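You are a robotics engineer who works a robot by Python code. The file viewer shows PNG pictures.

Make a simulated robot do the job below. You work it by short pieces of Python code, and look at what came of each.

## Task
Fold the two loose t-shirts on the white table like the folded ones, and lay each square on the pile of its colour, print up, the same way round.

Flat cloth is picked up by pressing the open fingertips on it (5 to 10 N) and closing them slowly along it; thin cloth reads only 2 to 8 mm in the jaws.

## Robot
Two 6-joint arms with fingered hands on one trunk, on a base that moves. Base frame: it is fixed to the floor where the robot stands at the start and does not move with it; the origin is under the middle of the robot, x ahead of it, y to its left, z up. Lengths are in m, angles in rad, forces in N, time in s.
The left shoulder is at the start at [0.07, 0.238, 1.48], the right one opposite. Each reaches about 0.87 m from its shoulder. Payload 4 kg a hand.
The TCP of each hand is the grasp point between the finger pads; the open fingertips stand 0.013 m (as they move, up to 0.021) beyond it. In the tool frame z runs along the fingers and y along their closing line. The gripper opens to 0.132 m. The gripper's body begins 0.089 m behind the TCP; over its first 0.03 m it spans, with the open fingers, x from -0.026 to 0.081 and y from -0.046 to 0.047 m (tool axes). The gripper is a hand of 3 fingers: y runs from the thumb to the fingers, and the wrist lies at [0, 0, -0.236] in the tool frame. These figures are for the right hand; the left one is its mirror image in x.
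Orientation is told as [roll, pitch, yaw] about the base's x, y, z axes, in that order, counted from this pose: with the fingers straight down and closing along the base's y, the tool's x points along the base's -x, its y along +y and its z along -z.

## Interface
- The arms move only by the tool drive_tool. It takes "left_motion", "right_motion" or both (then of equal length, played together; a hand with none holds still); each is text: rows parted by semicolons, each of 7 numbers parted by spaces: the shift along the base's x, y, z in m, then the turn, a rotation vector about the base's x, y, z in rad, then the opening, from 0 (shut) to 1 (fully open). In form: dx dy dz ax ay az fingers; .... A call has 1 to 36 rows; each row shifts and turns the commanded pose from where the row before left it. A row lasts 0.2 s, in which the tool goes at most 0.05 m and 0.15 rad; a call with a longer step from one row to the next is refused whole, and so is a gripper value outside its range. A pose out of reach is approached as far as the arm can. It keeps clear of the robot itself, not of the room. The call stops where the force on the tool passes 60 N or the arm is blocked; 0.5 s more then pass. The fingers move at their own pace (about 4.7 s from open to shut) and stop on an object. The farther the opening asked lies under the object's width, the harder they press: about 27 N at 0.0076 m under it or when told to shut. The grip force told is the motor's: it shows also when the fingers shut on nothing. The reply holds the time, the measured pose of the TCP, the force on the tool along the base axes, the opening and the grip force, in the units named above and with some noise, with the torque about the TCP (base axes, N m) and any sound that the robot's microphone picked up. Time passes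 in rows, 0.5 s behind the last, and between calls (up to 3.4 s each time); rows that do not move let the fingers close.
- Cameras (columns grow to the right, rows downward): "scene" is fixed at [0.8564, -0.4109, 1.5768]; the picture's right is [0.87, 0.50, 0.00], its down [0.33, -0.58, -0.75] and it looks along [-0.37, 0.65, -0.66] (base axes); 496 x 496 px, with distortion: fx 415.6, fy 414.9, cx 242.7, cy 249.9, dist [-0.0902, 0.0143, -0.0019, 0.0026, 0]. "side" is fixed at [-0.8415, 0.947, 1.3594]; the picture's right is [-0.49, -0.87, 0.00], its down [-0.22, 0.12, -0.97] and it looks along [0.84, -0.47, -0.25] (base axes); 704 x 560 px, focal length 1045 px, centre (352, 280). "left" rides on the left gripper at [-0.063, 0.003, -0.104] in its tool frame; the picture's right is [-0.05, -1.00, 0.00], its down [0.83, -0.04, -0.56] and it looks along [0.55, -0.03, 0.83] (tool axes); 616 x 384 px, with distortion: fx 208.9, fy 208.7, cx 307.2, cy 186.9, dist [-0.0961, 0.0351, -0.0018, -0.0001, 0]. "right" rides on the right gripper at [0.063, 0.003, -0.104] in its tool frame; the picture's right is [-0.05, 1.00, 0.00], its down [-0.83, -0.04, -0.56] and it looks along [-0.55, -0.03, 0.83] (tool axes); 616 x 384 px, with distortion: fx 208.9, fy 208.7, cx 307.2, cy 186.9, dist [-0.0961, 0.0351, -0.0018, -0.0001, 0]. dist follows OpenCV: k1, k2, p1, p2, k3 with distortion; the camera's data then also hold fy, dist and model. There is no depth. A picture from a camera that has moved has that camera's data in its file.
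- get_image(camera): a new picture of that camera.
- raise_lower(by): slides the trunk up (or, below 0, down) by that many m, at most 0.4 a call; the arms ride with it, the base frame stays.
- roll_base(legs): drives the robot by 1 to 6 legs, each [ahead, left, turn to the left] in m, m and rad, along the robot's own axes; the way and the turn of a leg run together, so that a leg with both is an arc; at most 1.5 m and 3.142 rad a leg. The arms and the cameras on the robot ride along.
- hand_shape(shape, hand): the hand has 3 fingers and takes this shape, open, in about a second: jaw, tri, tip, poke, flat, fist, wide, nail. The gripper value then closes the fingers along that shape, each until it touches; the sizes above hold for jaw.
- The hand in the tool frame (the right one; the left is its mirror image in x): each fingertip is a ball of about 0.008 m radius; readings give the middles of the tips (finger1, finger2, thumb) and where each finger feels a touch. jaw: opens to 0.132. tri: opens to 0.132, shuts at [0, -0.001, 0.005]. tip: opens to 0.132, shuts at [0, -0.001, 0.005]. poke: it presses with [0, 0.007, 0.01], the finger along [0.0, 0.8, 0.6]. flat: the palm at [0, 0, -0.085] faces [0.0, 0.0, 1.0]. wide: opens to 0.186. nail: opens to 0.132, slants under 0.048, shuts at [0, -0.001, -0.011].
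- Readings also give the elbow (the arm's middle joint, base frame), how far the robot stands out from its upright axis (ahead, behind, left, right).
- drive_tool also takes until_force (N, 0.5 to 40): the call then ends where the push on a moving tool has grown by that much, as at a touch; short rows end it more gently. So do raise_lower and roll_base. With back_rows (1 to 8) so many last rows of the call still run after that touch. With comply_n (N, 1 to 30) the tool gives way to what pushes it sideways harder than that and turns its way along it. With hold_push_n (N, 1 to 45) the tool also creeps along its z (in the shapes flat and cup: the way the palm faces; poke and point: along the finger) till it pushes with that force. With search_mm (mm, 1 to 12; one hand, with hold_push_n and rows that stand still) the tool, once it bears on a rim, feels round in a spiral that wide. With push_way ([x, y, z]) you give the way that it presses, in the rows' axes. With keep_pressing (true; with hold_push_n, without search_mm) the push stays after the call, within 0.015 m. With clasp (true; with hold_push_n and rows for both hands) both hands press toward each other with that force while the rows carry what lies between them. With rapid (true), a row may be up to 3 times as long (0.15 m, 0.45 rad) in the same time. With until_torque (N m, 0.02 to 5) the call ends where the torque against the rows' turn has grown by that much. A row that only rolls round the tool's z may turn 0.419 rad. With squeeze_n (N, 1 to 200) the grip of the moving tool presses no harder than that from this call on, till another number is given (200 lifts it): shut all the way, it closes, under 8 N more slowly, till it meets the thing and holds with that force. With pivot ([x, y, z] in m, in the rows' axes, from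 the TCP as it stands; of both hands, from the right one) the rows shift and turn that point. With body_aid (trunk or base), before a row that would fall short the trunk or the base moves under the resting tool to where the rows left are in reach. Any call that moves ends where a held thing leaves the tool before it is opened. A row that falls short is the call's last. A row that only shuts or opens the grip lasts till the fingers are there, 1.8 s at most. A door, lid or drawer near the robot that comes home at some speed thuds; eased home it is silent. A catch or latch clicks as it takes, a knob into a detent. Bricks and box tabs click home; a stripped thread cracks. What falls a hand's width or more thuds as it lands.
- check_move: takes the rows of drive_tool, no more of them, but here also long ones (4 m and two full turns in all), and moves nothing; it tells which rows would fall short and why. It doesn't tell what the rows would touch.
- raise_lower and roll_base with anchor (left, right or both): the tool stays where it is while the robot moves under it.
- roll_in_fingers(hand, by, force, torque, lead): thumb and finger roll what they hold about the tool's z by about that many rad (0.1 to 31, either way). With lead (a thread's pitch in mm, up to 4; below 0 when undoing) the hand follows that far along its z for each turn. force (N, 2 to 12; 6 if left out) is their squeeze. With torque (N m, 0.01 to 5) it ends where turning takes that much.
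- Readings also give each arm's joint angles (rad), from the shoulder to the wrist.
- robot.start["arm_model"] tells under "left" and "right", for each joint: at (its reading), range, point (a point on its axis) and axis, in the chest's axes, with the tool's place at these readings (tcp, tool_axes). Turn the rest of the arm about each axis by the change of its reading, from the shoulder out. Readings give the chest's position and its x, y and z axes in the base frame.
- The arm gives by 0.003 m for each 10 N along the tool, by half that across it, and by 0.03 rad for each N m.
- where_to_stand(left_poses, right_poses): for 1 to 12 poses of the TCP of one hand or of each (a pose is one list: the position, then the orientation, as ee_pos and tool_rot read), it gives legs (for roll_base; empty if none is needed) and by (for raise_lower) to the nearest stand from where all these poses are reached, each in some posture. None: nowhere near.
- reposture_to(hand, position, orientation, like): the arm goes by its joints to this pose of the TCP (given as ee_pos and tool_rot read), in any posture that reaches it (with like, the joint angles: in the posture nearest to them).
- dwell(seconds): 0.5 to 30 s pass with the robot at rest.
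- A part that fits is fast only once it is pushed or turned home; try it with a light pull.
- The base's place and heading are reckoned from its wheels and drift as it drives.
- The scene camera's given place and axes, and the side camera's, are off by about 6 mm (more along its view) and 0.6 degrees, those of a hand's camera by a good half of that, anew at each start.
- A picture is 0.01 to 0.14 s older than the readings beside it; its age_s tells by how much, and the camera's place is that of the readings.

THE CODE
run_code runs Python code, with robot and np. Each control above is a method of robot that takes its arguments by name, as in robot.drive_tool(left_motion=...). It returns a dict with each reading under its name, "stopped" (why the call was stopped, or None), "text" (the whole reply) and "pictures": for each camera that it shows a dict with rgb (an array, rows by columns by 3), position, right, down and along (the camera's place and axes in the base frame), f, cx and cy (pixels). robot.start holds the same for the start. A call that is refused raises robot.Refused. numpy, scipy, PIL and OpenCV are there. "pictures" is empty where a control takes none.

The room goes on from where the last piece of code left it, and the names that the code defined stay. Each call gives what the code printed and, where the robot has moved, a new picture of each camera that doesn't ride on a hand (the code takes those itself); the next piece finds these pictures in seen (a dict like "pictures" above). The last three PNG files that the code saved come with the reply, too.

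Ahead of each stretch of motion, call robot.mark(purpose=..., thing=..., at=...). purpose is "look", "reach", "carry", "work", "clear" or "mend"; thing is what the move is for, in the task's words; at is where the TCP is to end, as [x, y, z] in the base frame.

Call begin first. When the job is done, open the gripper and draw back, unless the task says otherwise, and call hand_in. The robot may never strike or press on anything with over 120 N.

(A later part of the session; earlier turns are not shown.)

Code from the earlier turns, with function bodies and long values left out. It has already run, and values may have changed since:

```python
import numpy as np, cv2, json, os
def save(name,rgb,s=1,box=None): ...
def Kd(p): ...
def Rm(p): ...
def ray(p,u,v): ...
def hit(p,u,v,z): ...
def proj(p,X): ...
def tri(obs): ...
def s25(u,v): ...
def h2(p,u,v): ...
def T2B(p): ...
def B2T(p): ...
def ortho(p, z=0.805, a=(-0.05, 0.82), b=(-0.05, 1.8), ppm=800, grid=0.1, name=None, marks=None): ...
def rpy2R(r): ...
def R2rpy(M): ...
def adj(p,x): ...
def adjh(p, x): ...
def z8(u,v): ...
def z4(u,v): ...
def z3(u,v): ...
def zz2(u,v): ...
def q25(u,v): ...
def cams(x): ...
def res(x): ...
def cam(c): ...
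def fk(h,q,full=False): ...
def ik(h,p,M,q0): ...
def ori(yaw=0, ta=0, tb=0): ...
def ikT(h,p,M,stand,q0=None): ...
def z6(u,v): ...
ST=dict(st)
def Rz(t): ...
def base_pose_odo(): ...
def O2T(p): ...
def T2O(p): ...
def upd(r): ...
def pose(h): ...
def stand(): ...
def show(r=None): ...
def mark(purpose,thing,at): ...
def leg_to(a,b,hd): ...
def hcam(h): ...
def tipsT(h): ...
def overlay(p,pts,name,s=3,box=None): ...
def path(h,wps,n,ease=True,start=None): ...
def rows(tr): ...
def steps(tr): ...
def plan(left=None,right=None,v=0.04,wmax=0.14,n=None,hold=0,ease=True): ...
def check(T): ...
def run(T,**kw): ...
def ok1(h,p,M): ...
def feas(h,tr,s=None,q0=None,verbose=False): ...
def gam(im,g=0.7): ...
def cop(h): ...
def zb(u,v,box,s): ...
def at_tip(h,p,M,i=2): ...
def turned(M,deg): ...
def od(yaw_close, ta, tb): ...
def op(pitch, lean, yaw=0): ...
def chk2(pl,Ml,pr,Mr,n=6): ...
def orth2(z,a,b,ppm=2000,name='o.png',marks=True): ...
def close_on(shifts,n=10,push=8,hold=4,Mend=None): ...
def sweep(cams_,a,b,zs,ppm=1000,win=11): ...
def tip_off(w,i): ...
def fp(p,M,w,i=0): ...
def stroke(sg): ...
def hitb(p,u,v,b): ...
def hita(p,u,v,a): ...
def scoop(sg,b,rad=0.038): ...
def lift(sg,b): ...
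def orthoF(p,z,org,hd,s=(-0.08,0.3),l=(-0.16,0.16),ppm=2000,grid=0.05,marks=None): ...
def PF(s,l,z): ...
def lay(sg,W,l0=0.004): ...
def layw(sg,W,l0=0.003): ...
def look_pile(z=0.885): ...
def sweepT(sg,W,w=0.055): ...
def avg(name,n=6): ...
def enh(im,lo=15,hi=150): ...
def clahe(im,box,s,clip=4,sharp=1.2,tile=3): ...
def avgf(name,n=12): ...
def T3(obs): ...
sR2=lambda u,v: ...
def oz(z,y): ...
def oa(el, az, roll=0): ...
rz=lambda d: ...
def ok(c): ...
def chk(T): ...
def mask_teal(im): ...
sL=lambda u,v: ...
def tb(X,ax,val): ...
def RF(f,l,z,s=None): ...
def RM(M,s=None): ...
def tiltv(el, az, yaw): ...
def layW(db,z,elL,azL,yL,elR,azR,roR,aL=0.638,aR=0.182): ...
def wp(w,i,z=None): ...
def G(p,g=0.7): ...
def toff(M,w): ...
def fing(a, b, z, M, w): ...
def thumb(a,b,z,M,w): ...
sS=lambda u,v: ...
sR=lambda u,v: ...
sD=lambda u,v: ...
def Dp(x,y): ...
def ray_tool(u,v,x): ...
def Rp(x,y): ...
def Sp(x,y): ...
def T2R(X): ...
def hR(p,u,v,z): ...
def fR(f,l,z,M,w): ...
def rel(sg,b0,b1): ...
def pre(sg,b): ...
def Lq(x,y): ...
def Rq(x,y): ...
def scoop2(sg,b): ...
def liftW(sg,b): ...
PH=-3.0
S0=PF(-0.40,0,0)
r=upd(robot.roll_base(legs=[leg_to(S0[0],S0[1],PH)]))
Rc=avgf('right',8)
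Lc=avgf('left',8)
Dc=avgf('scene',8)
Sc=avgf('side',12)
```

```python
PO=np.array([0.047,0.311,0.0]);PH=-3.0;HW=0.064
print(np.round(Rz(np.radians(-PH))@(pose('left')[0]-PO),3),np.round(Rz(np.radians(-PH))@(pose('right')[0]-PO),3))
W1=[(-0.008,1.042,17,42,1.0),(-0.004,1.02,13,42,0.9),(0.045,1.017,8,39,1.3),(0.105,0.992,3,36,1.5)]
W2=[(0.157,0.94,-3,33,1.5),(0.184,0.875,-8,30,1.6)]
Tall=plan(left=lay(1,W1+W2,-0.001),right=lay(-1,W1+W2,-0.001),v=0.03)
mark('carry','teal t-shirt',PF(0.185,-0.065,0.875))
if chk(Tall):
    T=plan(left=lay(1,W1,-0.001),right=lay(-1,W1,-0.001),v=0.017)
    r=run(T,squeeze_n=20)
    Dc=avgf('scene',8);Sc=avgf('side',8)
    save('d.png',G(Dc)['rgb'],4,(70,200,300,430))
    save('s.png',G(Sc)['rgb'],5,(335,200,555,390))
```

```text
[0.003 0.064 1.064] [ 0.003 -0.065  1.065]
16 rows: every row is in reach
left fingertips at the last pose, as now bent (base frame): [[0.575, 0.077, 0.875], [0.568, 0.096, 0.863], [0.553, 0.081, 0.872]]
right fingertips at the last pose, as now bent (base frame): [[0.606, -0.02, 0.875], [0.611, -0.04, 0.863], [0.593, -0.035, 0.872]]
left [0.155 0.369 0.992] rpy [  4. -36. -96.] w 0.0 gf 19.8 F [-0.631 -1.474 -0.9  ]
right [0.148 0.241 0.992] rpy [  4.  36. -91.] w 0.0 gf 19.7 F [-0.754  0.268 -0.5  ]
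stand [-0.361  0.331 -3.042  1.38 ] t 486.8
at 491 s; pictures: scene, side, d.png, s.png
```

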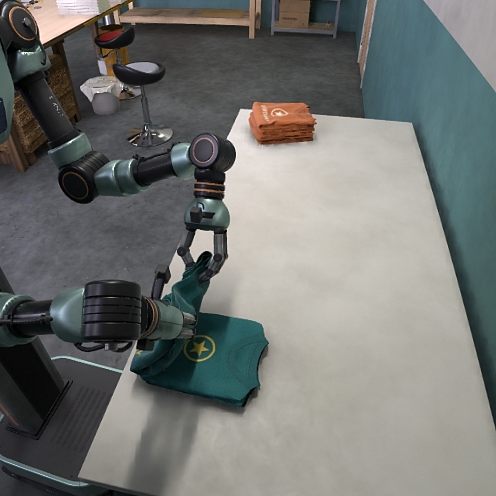

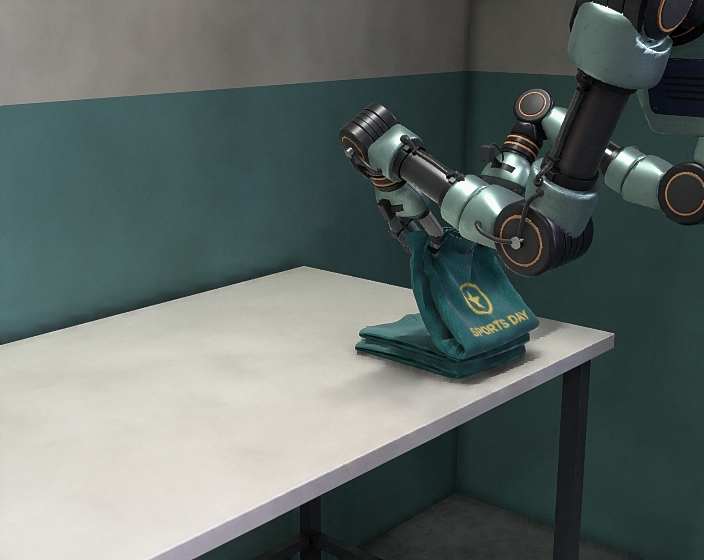

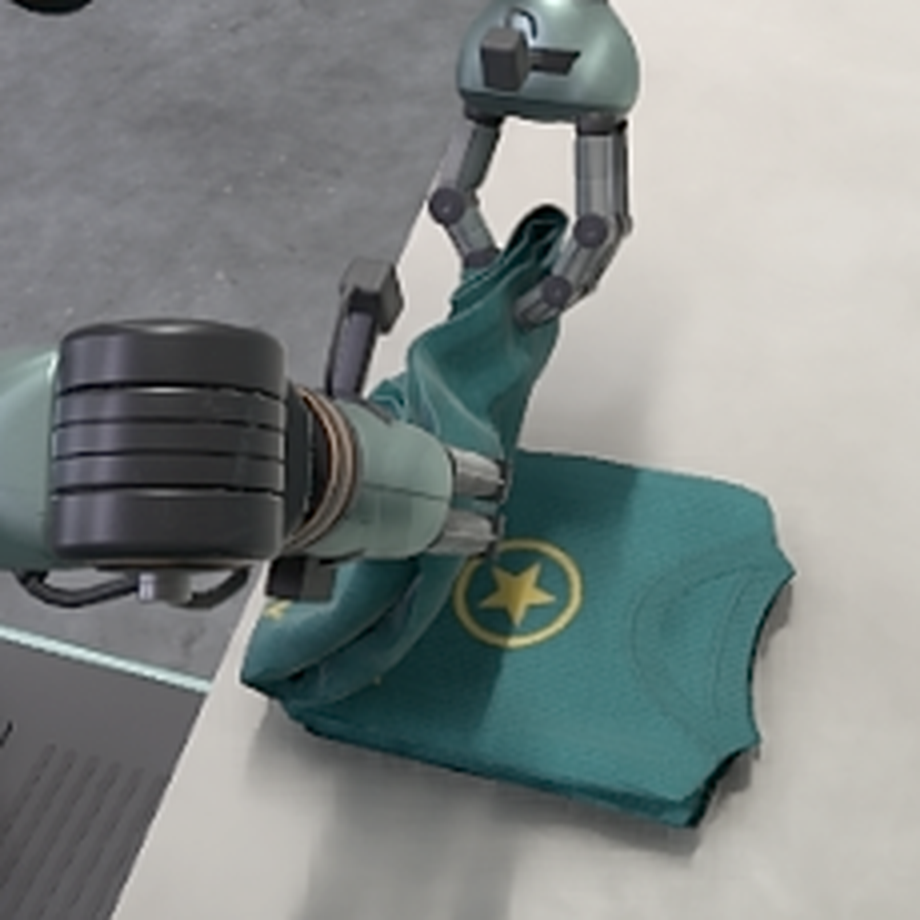

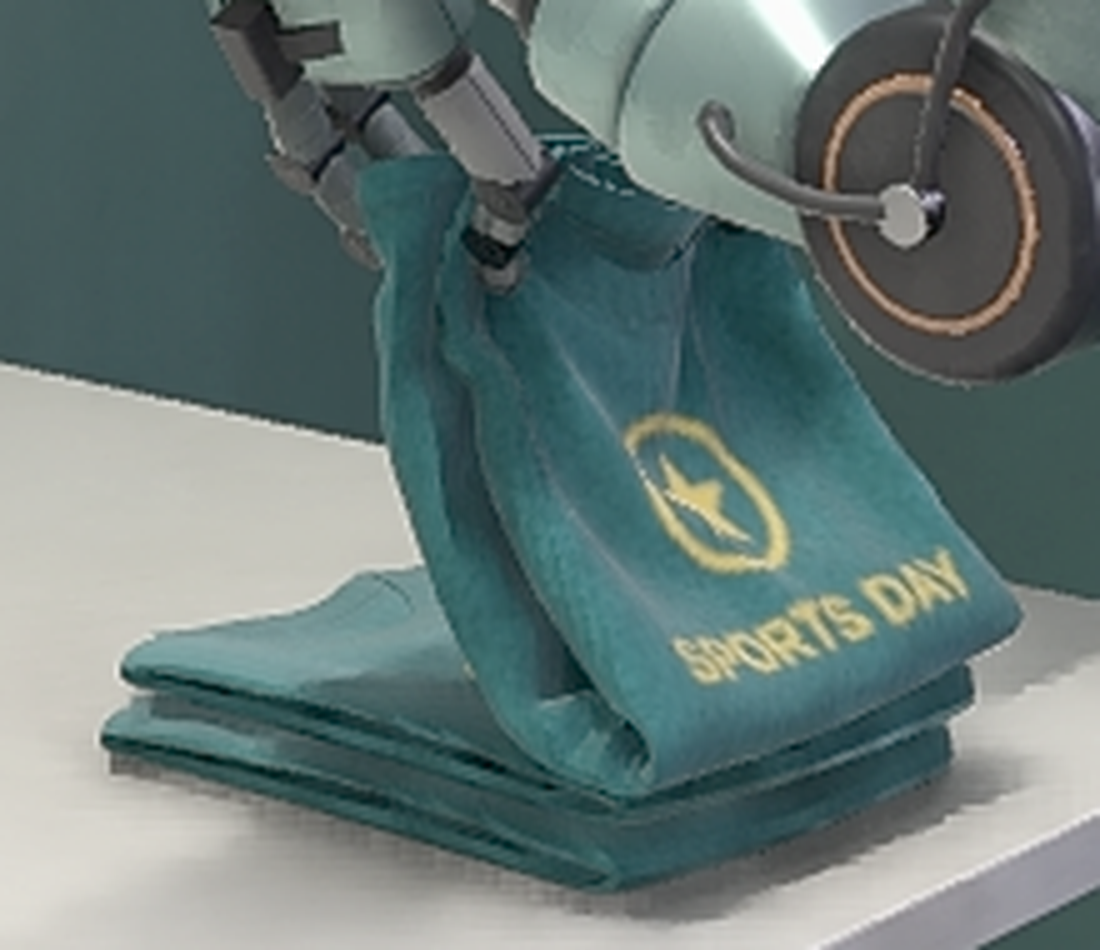

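```python
print('R corner',T3([(Sc,539,324),(Dc,130.8,369.5)]))
WLa=[(0.158,0.942,-3,33,1.5),(0.186,0.877,-8,30,1.6)]
WRa=[(0.163,0.944,-3,33,1.5),(0.193,0.877,-8,30,1.6)]
T=plan(left=lay(1,WLa,0.001),right=lay(-1,WRa,-0.003),v=0.017)
if chk(T):
    r=run(T,squeeze_n=20)
    Dc=avgf('scene',8);Sc=avgf('side',8);Rc=avgf('right',6);Lc=avgf('left',6)
    save('d.png',G(Dc)['rgb'],4,(90,220,320,440))
    save('s.png',G(Sc)['rgb'],5,(325,240,555,400))
    save('l.png',np.hstack([G(Lc)['rgb'],G(Rc)['rgb']]),1)
```

```text
[array([0.001, 0.001])] R corner [0.035 0.199 0.855]
11 rows: every row is in reach
left fingertips at the last pose, as now bent (base frame): [[0.576, 0.079, 0.878], [0.57, 0.098, 0.866], [0.555, 0.083, 0.874]]
right fingertips at the last pose, as now bent (base frame): [[0.616, -0.019, 0.877], [0.621, -0.04, 0.866], [0.603, -0.035, 0.874]]
left [0.235 0.367 0.878] rpy [-10. -30. -88.] w 0.0 gf 20.0 F [-0.214 -1.198  0.4  ]
right [0.238 0.234 0.877] rpy [ -9.  30. -98.] w 0.0 gf 19.8 F [-0.948  0.019  0.8  ]
stand [-0.361  0.331 -3.042  1.38 ] t 494.7
at 495 s; pictures: scene, side, d.png, s.png, l.png
```

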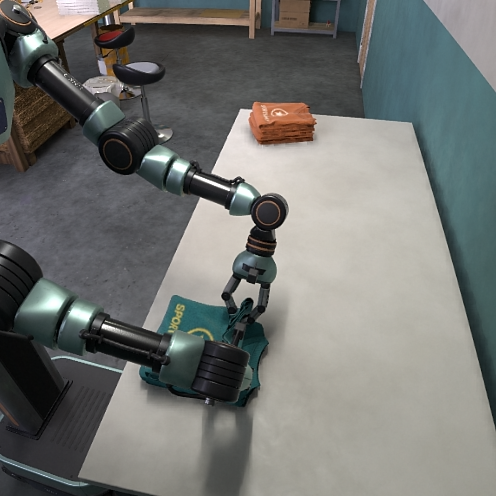

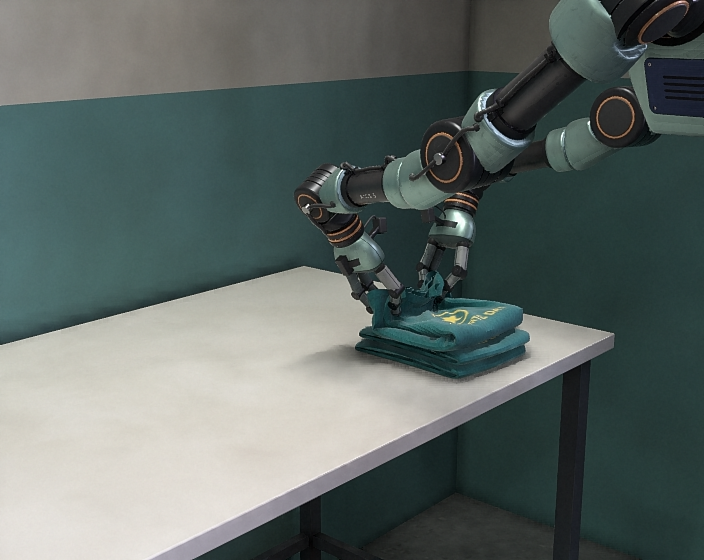

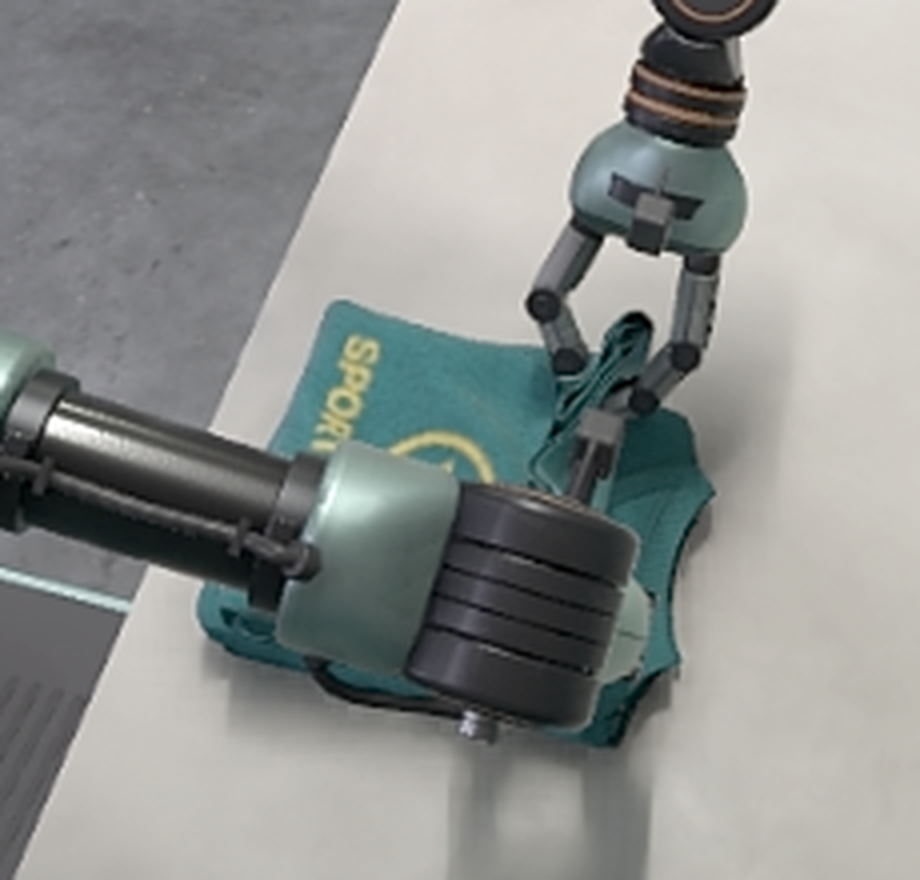

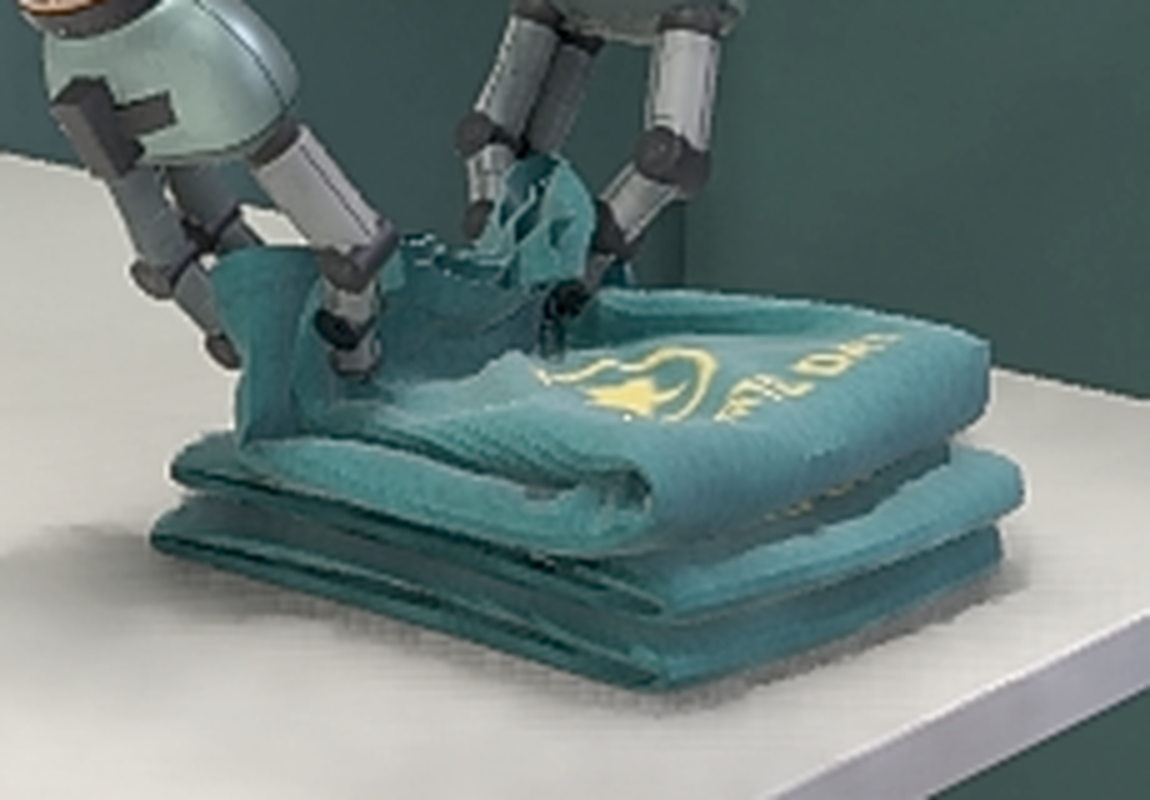

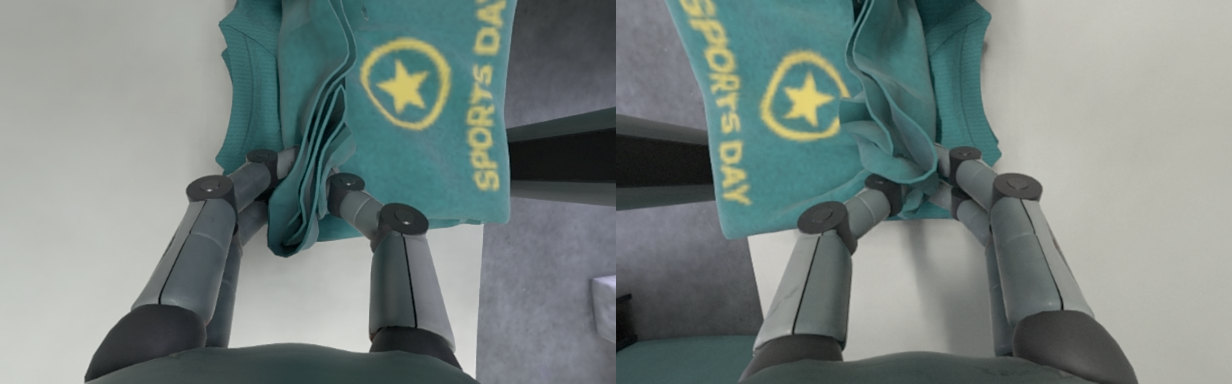

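```python
def P_(X): return np.round(Rz(np.radians(-PH))@(np.array(X)-PO),3)
print('star',P_(T3([(Lc,406,87),(Rc,192,97)])))
print('fold L',P_(T3([(Sc,325+650/5,240+480/5),(Dc,90+335/4,220+305/4)])+[0,0.017,0]))
print('fold R',P_(T3([(Sc,325+988/5,240+375/5),(Dc,90+200/4,220+600/4)])+[0,0.017,0]))
print('pile collar pts',P_(B2T(hit(Lc,217,158,0.828))),P_(B2T(hit(Rc,1000-616,165,0.828))))
Rc=avgf('right',12);Lc=avgf('left',12)
save('l.png',np.rot90(G(Lc)['rgb'][0:300,190:530],-1).copy(),3)
save('r.png',np.rot90(G(Rc)['rgb'][0:300,60:420],1).copy(),3)
print([P_(t) for t in tipsT('left')],[P_(t) for t in tipsT('right')])
```

```text
[array([0.001, 0.001])] star [ 0.113 -0.004  0.862]
[array([0., 0.])] fold L [0.017 0.095 0.872]
[array([0.004, 0.004])] fold R [ 0.019 -0.095  0.865]
pile collar pts [0.25  0.053 0.828] [ 0.252 -0.062  0.828]
[array([0.19 , 0.052, 0.878]), array([0.19 , 0.073, 0.868]), array([0.17 , 0.062, 0.875])] [array([ 0.202, -0.054,  0.876]), array([ 0.2  , -0.075,  0.865]), array([ 0.185, -0.064,  0.874])]
at 495 s; pictures: l.png, r.png
```

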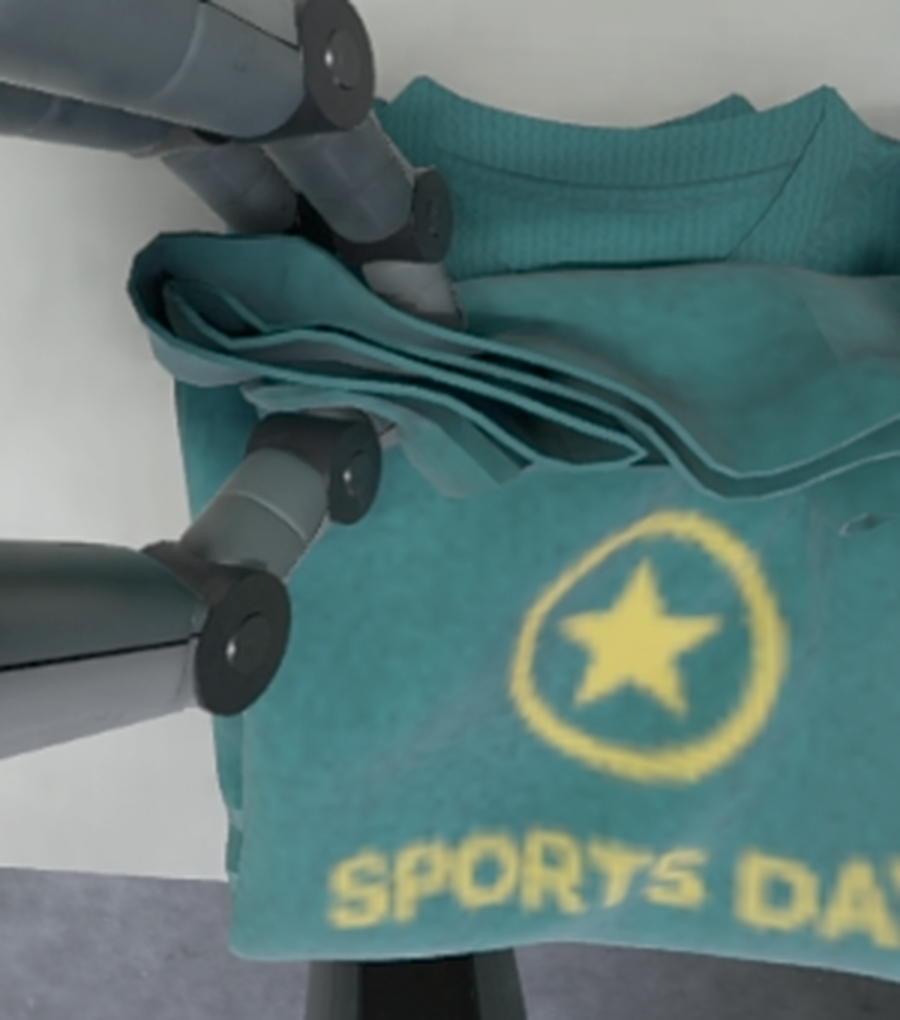

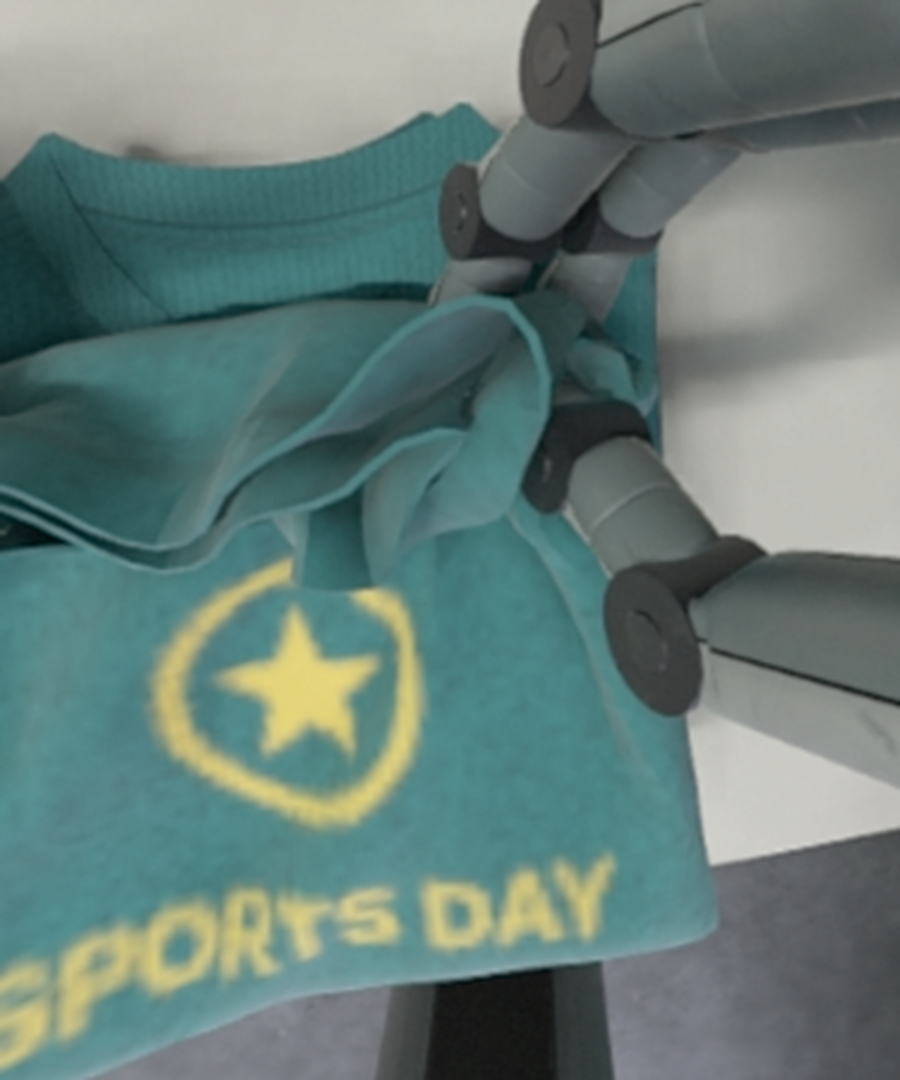

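```python
def th(sg,s_,l,z,p,ln,w,t):
    M=op(p,-sg*ln,PH);return (fp(PF(s_,l,z),M,w,2),M,w,t)
WL=[th(1,0.169,0.062,0.877,-3,31,0.025,1),th(1,0.166,0.058,0.879,6,33,0.055,1)]
WR=[th(-1,0.183,-0.064,0.876,-3,31,0.025,1),th(-1,0.174,-0.060,0.879,6,33,0.055,1)]
mark('clear','teal t-shirt',WR[-1][0])
T=plan(left=WL,right=WR,n=10,ease=False)
if chk(T):
    r=run(T,squeeze_n=200)
    Dc=avgf('scene',8);Sc=avgf('side',8);Rc=avgf('right',8);Lc=avgf('left',8)
    save('s.png',G(Sc)['rgb'],5,(325,240,555,400))
    save('l.png',np.rot90(G(Lc)['rgb'][0:300,190:530],-1).copy(),3)
    save('r.png',np.rot90(G(Rc)['rgb'][0:300,60:420],1).copy(),3)
```

```text
10 rows: every row is in reach
left fingertips at the last pose, as now bent (base frame): [[0.593, 0.078, 0.888], [0.589, 0.099, 0.876], [0.573, 0.083, 0.879]]
right fingertips at the last pose, as now bent (base frame): [[0.628, -0.011, 0.889], [0.636, -0.03, 0.877], [0.617, -0.026, 0.881]]
left [0.25  0.361 0.885] rpy [  7. -33. -97.] w 0.054 gf 0.0 F [-0.752 -1.218 -0.5  ]
right [0.251 0.238 0.886] rpy [  7.  33. -89.] w 0.0544 gf 0.0 F [-0.505  0.074 -0.2  ]
stand [-0.361  0.331 -3.042  1.38 ] t 497.8
at 498 s; pictures: scene, side, s.png, l.png, r.png
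```

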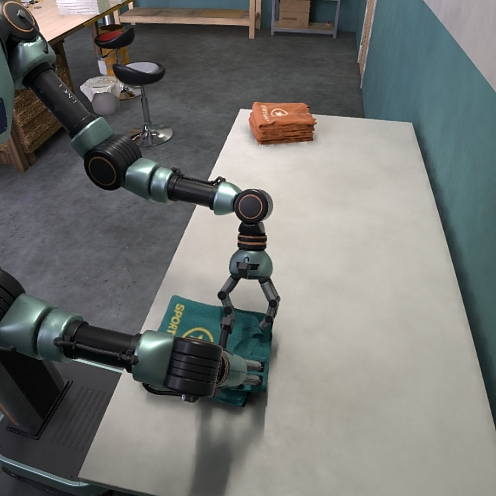

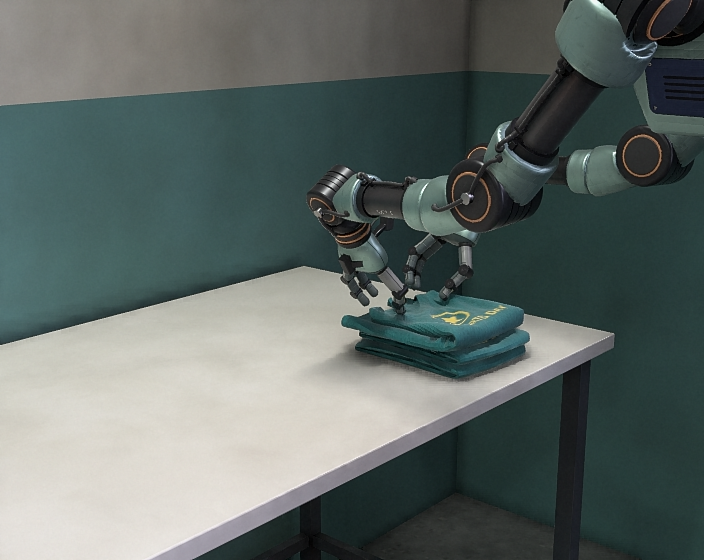

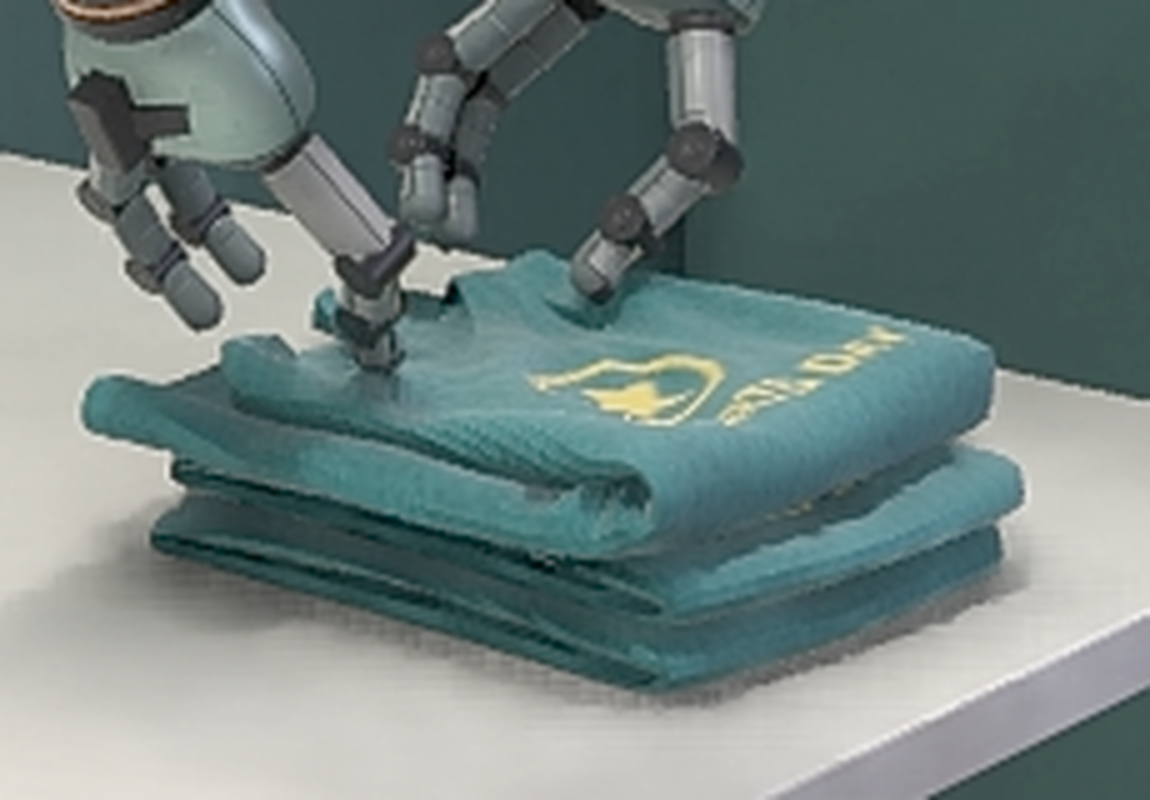

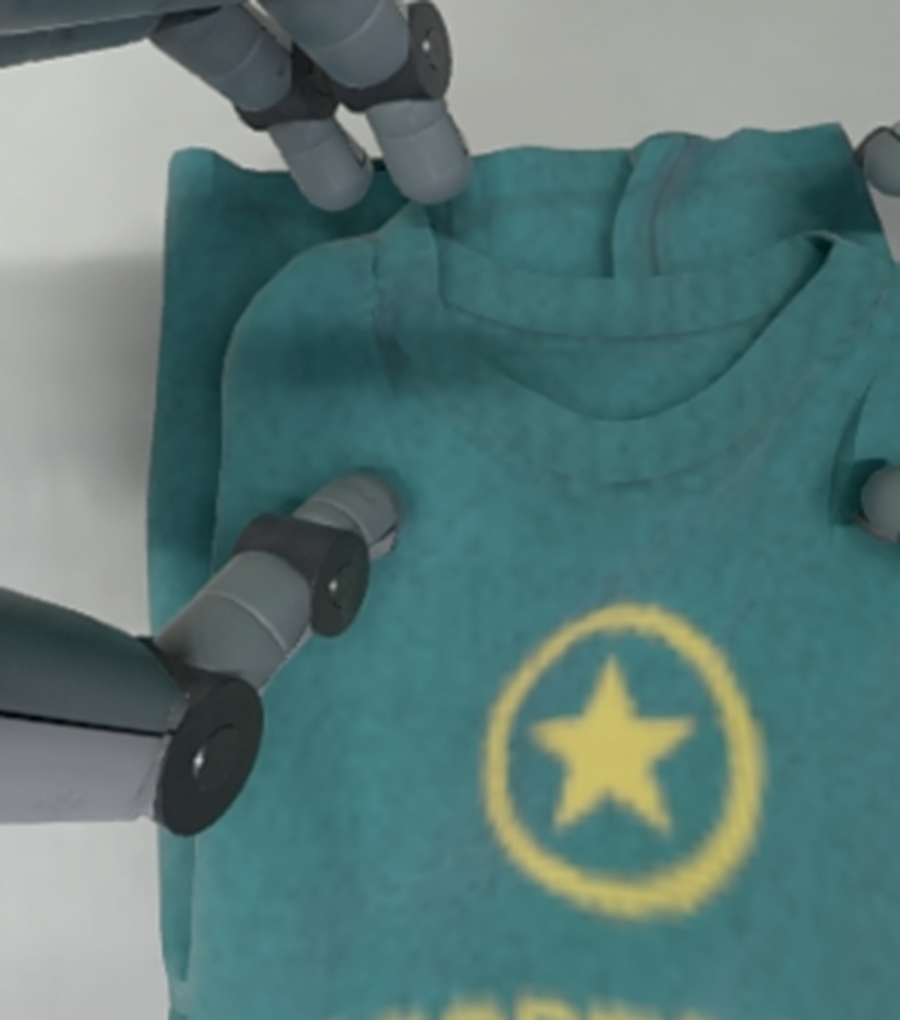

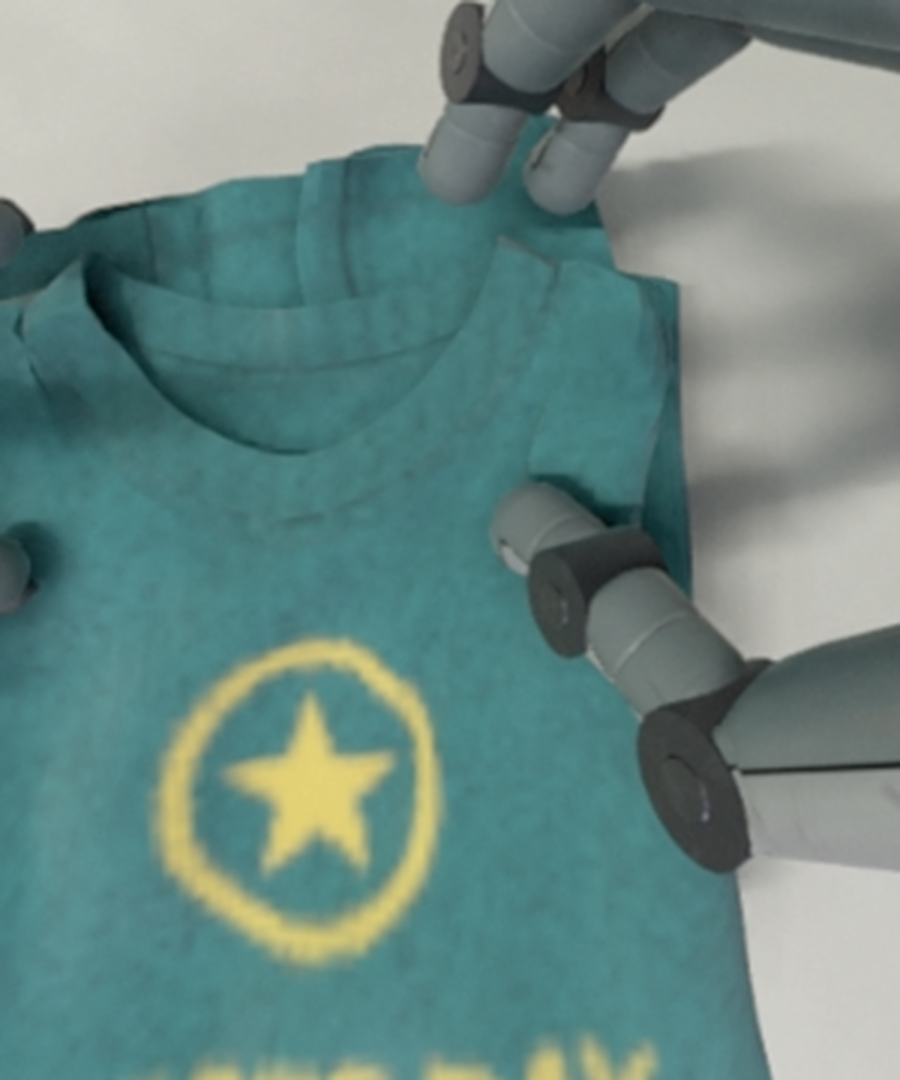

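```python
def Lq(x,y): return (Lc,190+y/3-0.33,299-x/3+0.33)
def Rq(x,y): return (Rc,419-y/3+0.33,x/3-0.33)
for nm,l,r_ in [('collar L',(418,200),(85,255)),('collar R',(822,232),(503,238)),('flap seam',(695,138),(348,158)),('star',(612,750),(315,795)),('neck front',(620,420),(290,453))]:
    print(nm,P_(T3([Lq(*l),Rq(*r_)])))
print('hem L corner',P_(T3([Lq(175,152),(Sc,325+90/5,240+400/5)])),[P_(B2T(hit(*Lq(175,152),z))) for z in (0.84,0.85)])
print('hem R corner',[P_(B2T(hit(*Rq(555,118),z))) for z in (0.835,0.845)],'L side',[P_(B2T(hit(*Lq(150,500),z))) for z in (0.84,0.85)])
print('shoulder R',P_(B2T(hit(*Rq(655,295),0.855))),'shoulder L',P_(B2T(hit(*Lq(235,330),0.86))))
```

```text
[array([0.001, 0.001])] collar L [0.24  0.048 0.862]
[array([0.001, 0.001])] collar R [ 0.239 -0.056  0.859]
[array([0.001, 0.001])] flap seam [ 0.259 -0.019  0.864]
[array([0.002, 0.002])] star [ 0.108 -0.005  0.859]
[array([0.001, 0.001])] neck front [ 0.189 -0.003  0.86 ]
[array([0.009, 0.009])] hem L corner [0.243 0.103 0.86 ] [array([0.259, 0.115, 0.84 ]), array([0.255, 0.112, 0.85 ])]
hem R corner [array([ 0.279, -0.071,  0.835]), array([ 0.274, -0.07 ,  0.845])] L side [array([0.162, 0.115, 0.84 ]), array([0.164, 0.112, 0.85 ])]
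shoulder R [ 0.223 -0.093  0.855] shoulder L [0.207 0.09  0.86 ]
at 498 s; pictures: none, as the robot has not moved
```

```python
WL=[th(1,0.15,0.06,0.897,7,34,0.05,1),th(1,0.07,0.06,0.902,7,38,0.035,2),th(1,0.036,0.06,0.888,7,39,0.03,1.2)]
WR=[th(-1,0.155,-0.062,0.897,7,34,0.05,1),th(-1,0.07,-0.062,0.902,7,38,0.035,2),th(-1,0.036,-0.062,0.888,7,39,0.03,1.2)]
DL=th(1,0.036,0.06,0.846,7,39,0.03,1);DR=th(-1,0.036,-0.062,0.846,7,39,0.03,1)
mark('work','teal t-shirt: pat the fold flat',DR[0])
if chk(plan(left=WL+[DL],right=WR+[DR],v=0.03)):
    r=run(plan(left=WL,right=WR,v=0.03))
    r=run(plan(left=[DL],right=[DR],n=7,ease=False),until_force=5)
    print([P_(t) for t in tipsT('left')],[P_(t) for t in tipsT('right')])
    Sc=avgf('side',8)
    save('s.png',G(Sc)['rgb'],5,(325,240,555,400))
```

```text
12 rows: every row is in reach
left fingertips at the last pose, as now bent (base frame): [[0.485, 0.049, 0.86], [0.481, 0.067, 0.844], [0.415, 0.039, 0.845]]
right fingertips at the last pose, as now bent (base frame): [[0.513, -0.049, 0.86], [0.52, -0.066, 0.845], [0.449, -0.078, 0.844]]
left [0.109 0.37  0.895] rpy [  9. -38. -99.] w 0.0313 gf 0.1 F [-0.819 -1.407 -0.5  ]
right [0.102 0.243 0.894] rpy [  9.  39. -87.] w 0.0297 gf 0.0 F [-0.404  0.356 -0.1  ]
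stand [-0.361  0.331 -3.042  1.38 ] t 500.4
STOPPED stopped in row 7 (left hand): the force on the tool changed by as much as was asked; the commanded pose now lies on the row's line, as far along as the tool got
left [0.11  0.37  0.867] rpy [ 10. -39. -99.] w 0.0298 gf 0.0 F [-1.707 -1.515  3.4  ]
right [0.102 0.244 0.866] rpy [  9.  39. -87.] w 0.0282 gf 0.1 F [-0.894 -0.425  3.   ]
stand [-0.361  0.331 -3.042  1.38 ] t 502.4
[array([0.082, 0.05 , 0.873]), array([0.083, 0.069, 0.858]), array([0.037, 0.06 , 0.861])] [array([ 0.081, -0.052,  0.873]), array([ 0.081, -0.07 ,  0.858]), array([ 0.036, -0.062,  0.86 ])]
at 503 s; pictures: scene, side, s.png
```

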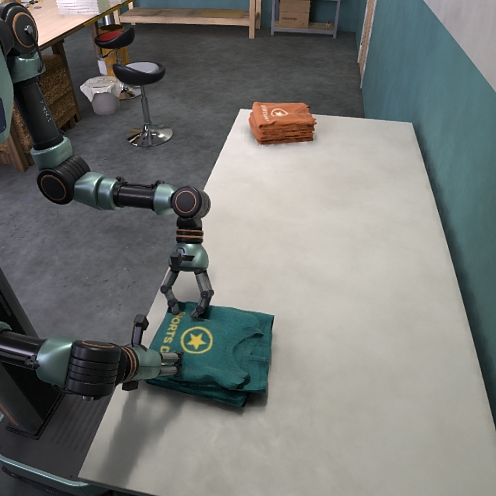

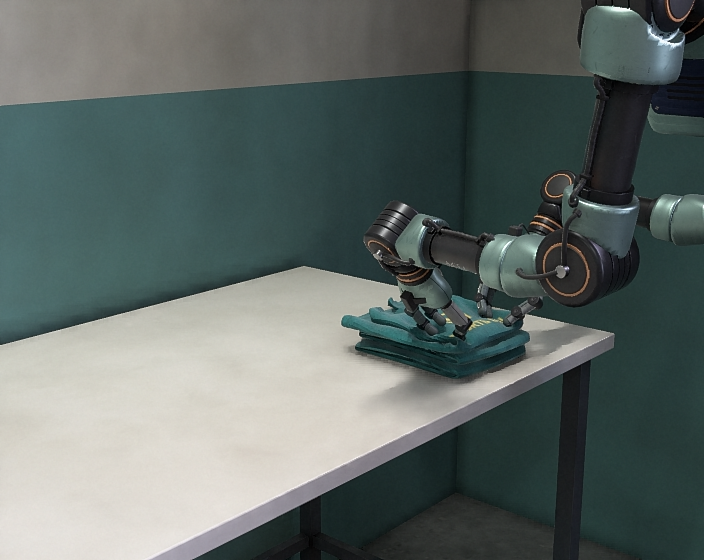

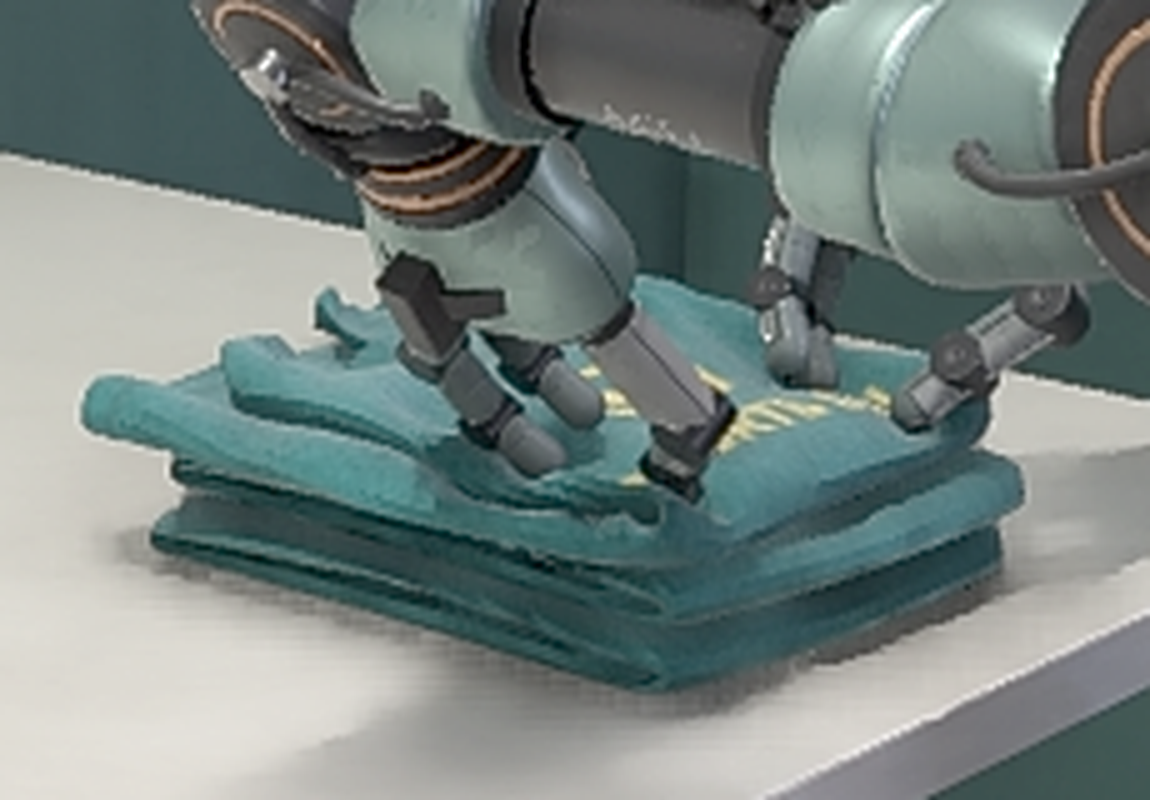

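```python
pl,_=pose('left');pr,_=pose('right')
UL=PF(0.01,0.15,1.0);UR=PF(0.01,-0.15,1.0)
mark('clear','teal t-shirt',UR)
T=plan(left=[(pl+[0,0,0.035],op(7,-39,PH),0.035,1),(UL,op(14,-28,PH),0.08,3)],right=[(pr+[0,0,0.035],op(7,39,PH),0.035,1),(UR,op(14,28,PH),0.08,3)],n=10)
if chk(T):
    r=run(T)
    Dc=avgf('scene',12);Sc=avgf('side',10);Rc=avgf('right',8);Lc=avgf('left',8)
    o1=ortho(G(Dc),z=0.858,a=(-0.02,0.38),b=(0.10,0.48),ppm=2200,grid=0.05,name='o.png')
    save('s.png',G(Sc)['rgb'],5,(325,240,555,400))
    save('l.png',np.hstack([np.rot90(G(Lc)['rgb'],-1),np.rot90(G(Rc)['rgb'],1)]),1.5)
```

```text
10 rows: every row is in reach
left fingertips at the last pose, as now bent (base frame): [[0.4, 0.115, 1.005], [0.397, 0.136, 0.994], [0.355, 0.113, 0.99]]
right fingertips at the last pose, as now bent (base frame): [[0.479, -0.147, 1.006], [0.487, -0.167, 0.995], [0.439, -0.171, 0.99]]
left [0.064 0.459 0.999] rpy [  15.  -27. -100.] w 0.0789 gf 0.0 F [-0.685 -1.03  -0.5  ]
right [0.049 0.161 0.999] rpy [ 16.  28. -86.] w 0.0796 gf 0.1 F [-0.538 -0.021 -0.1  ]
stand [-0.361  0.331 -3.042  1.38 ] t 505.1
at 505 s; pictures: scene, side, o.png, s.png, l.png
```

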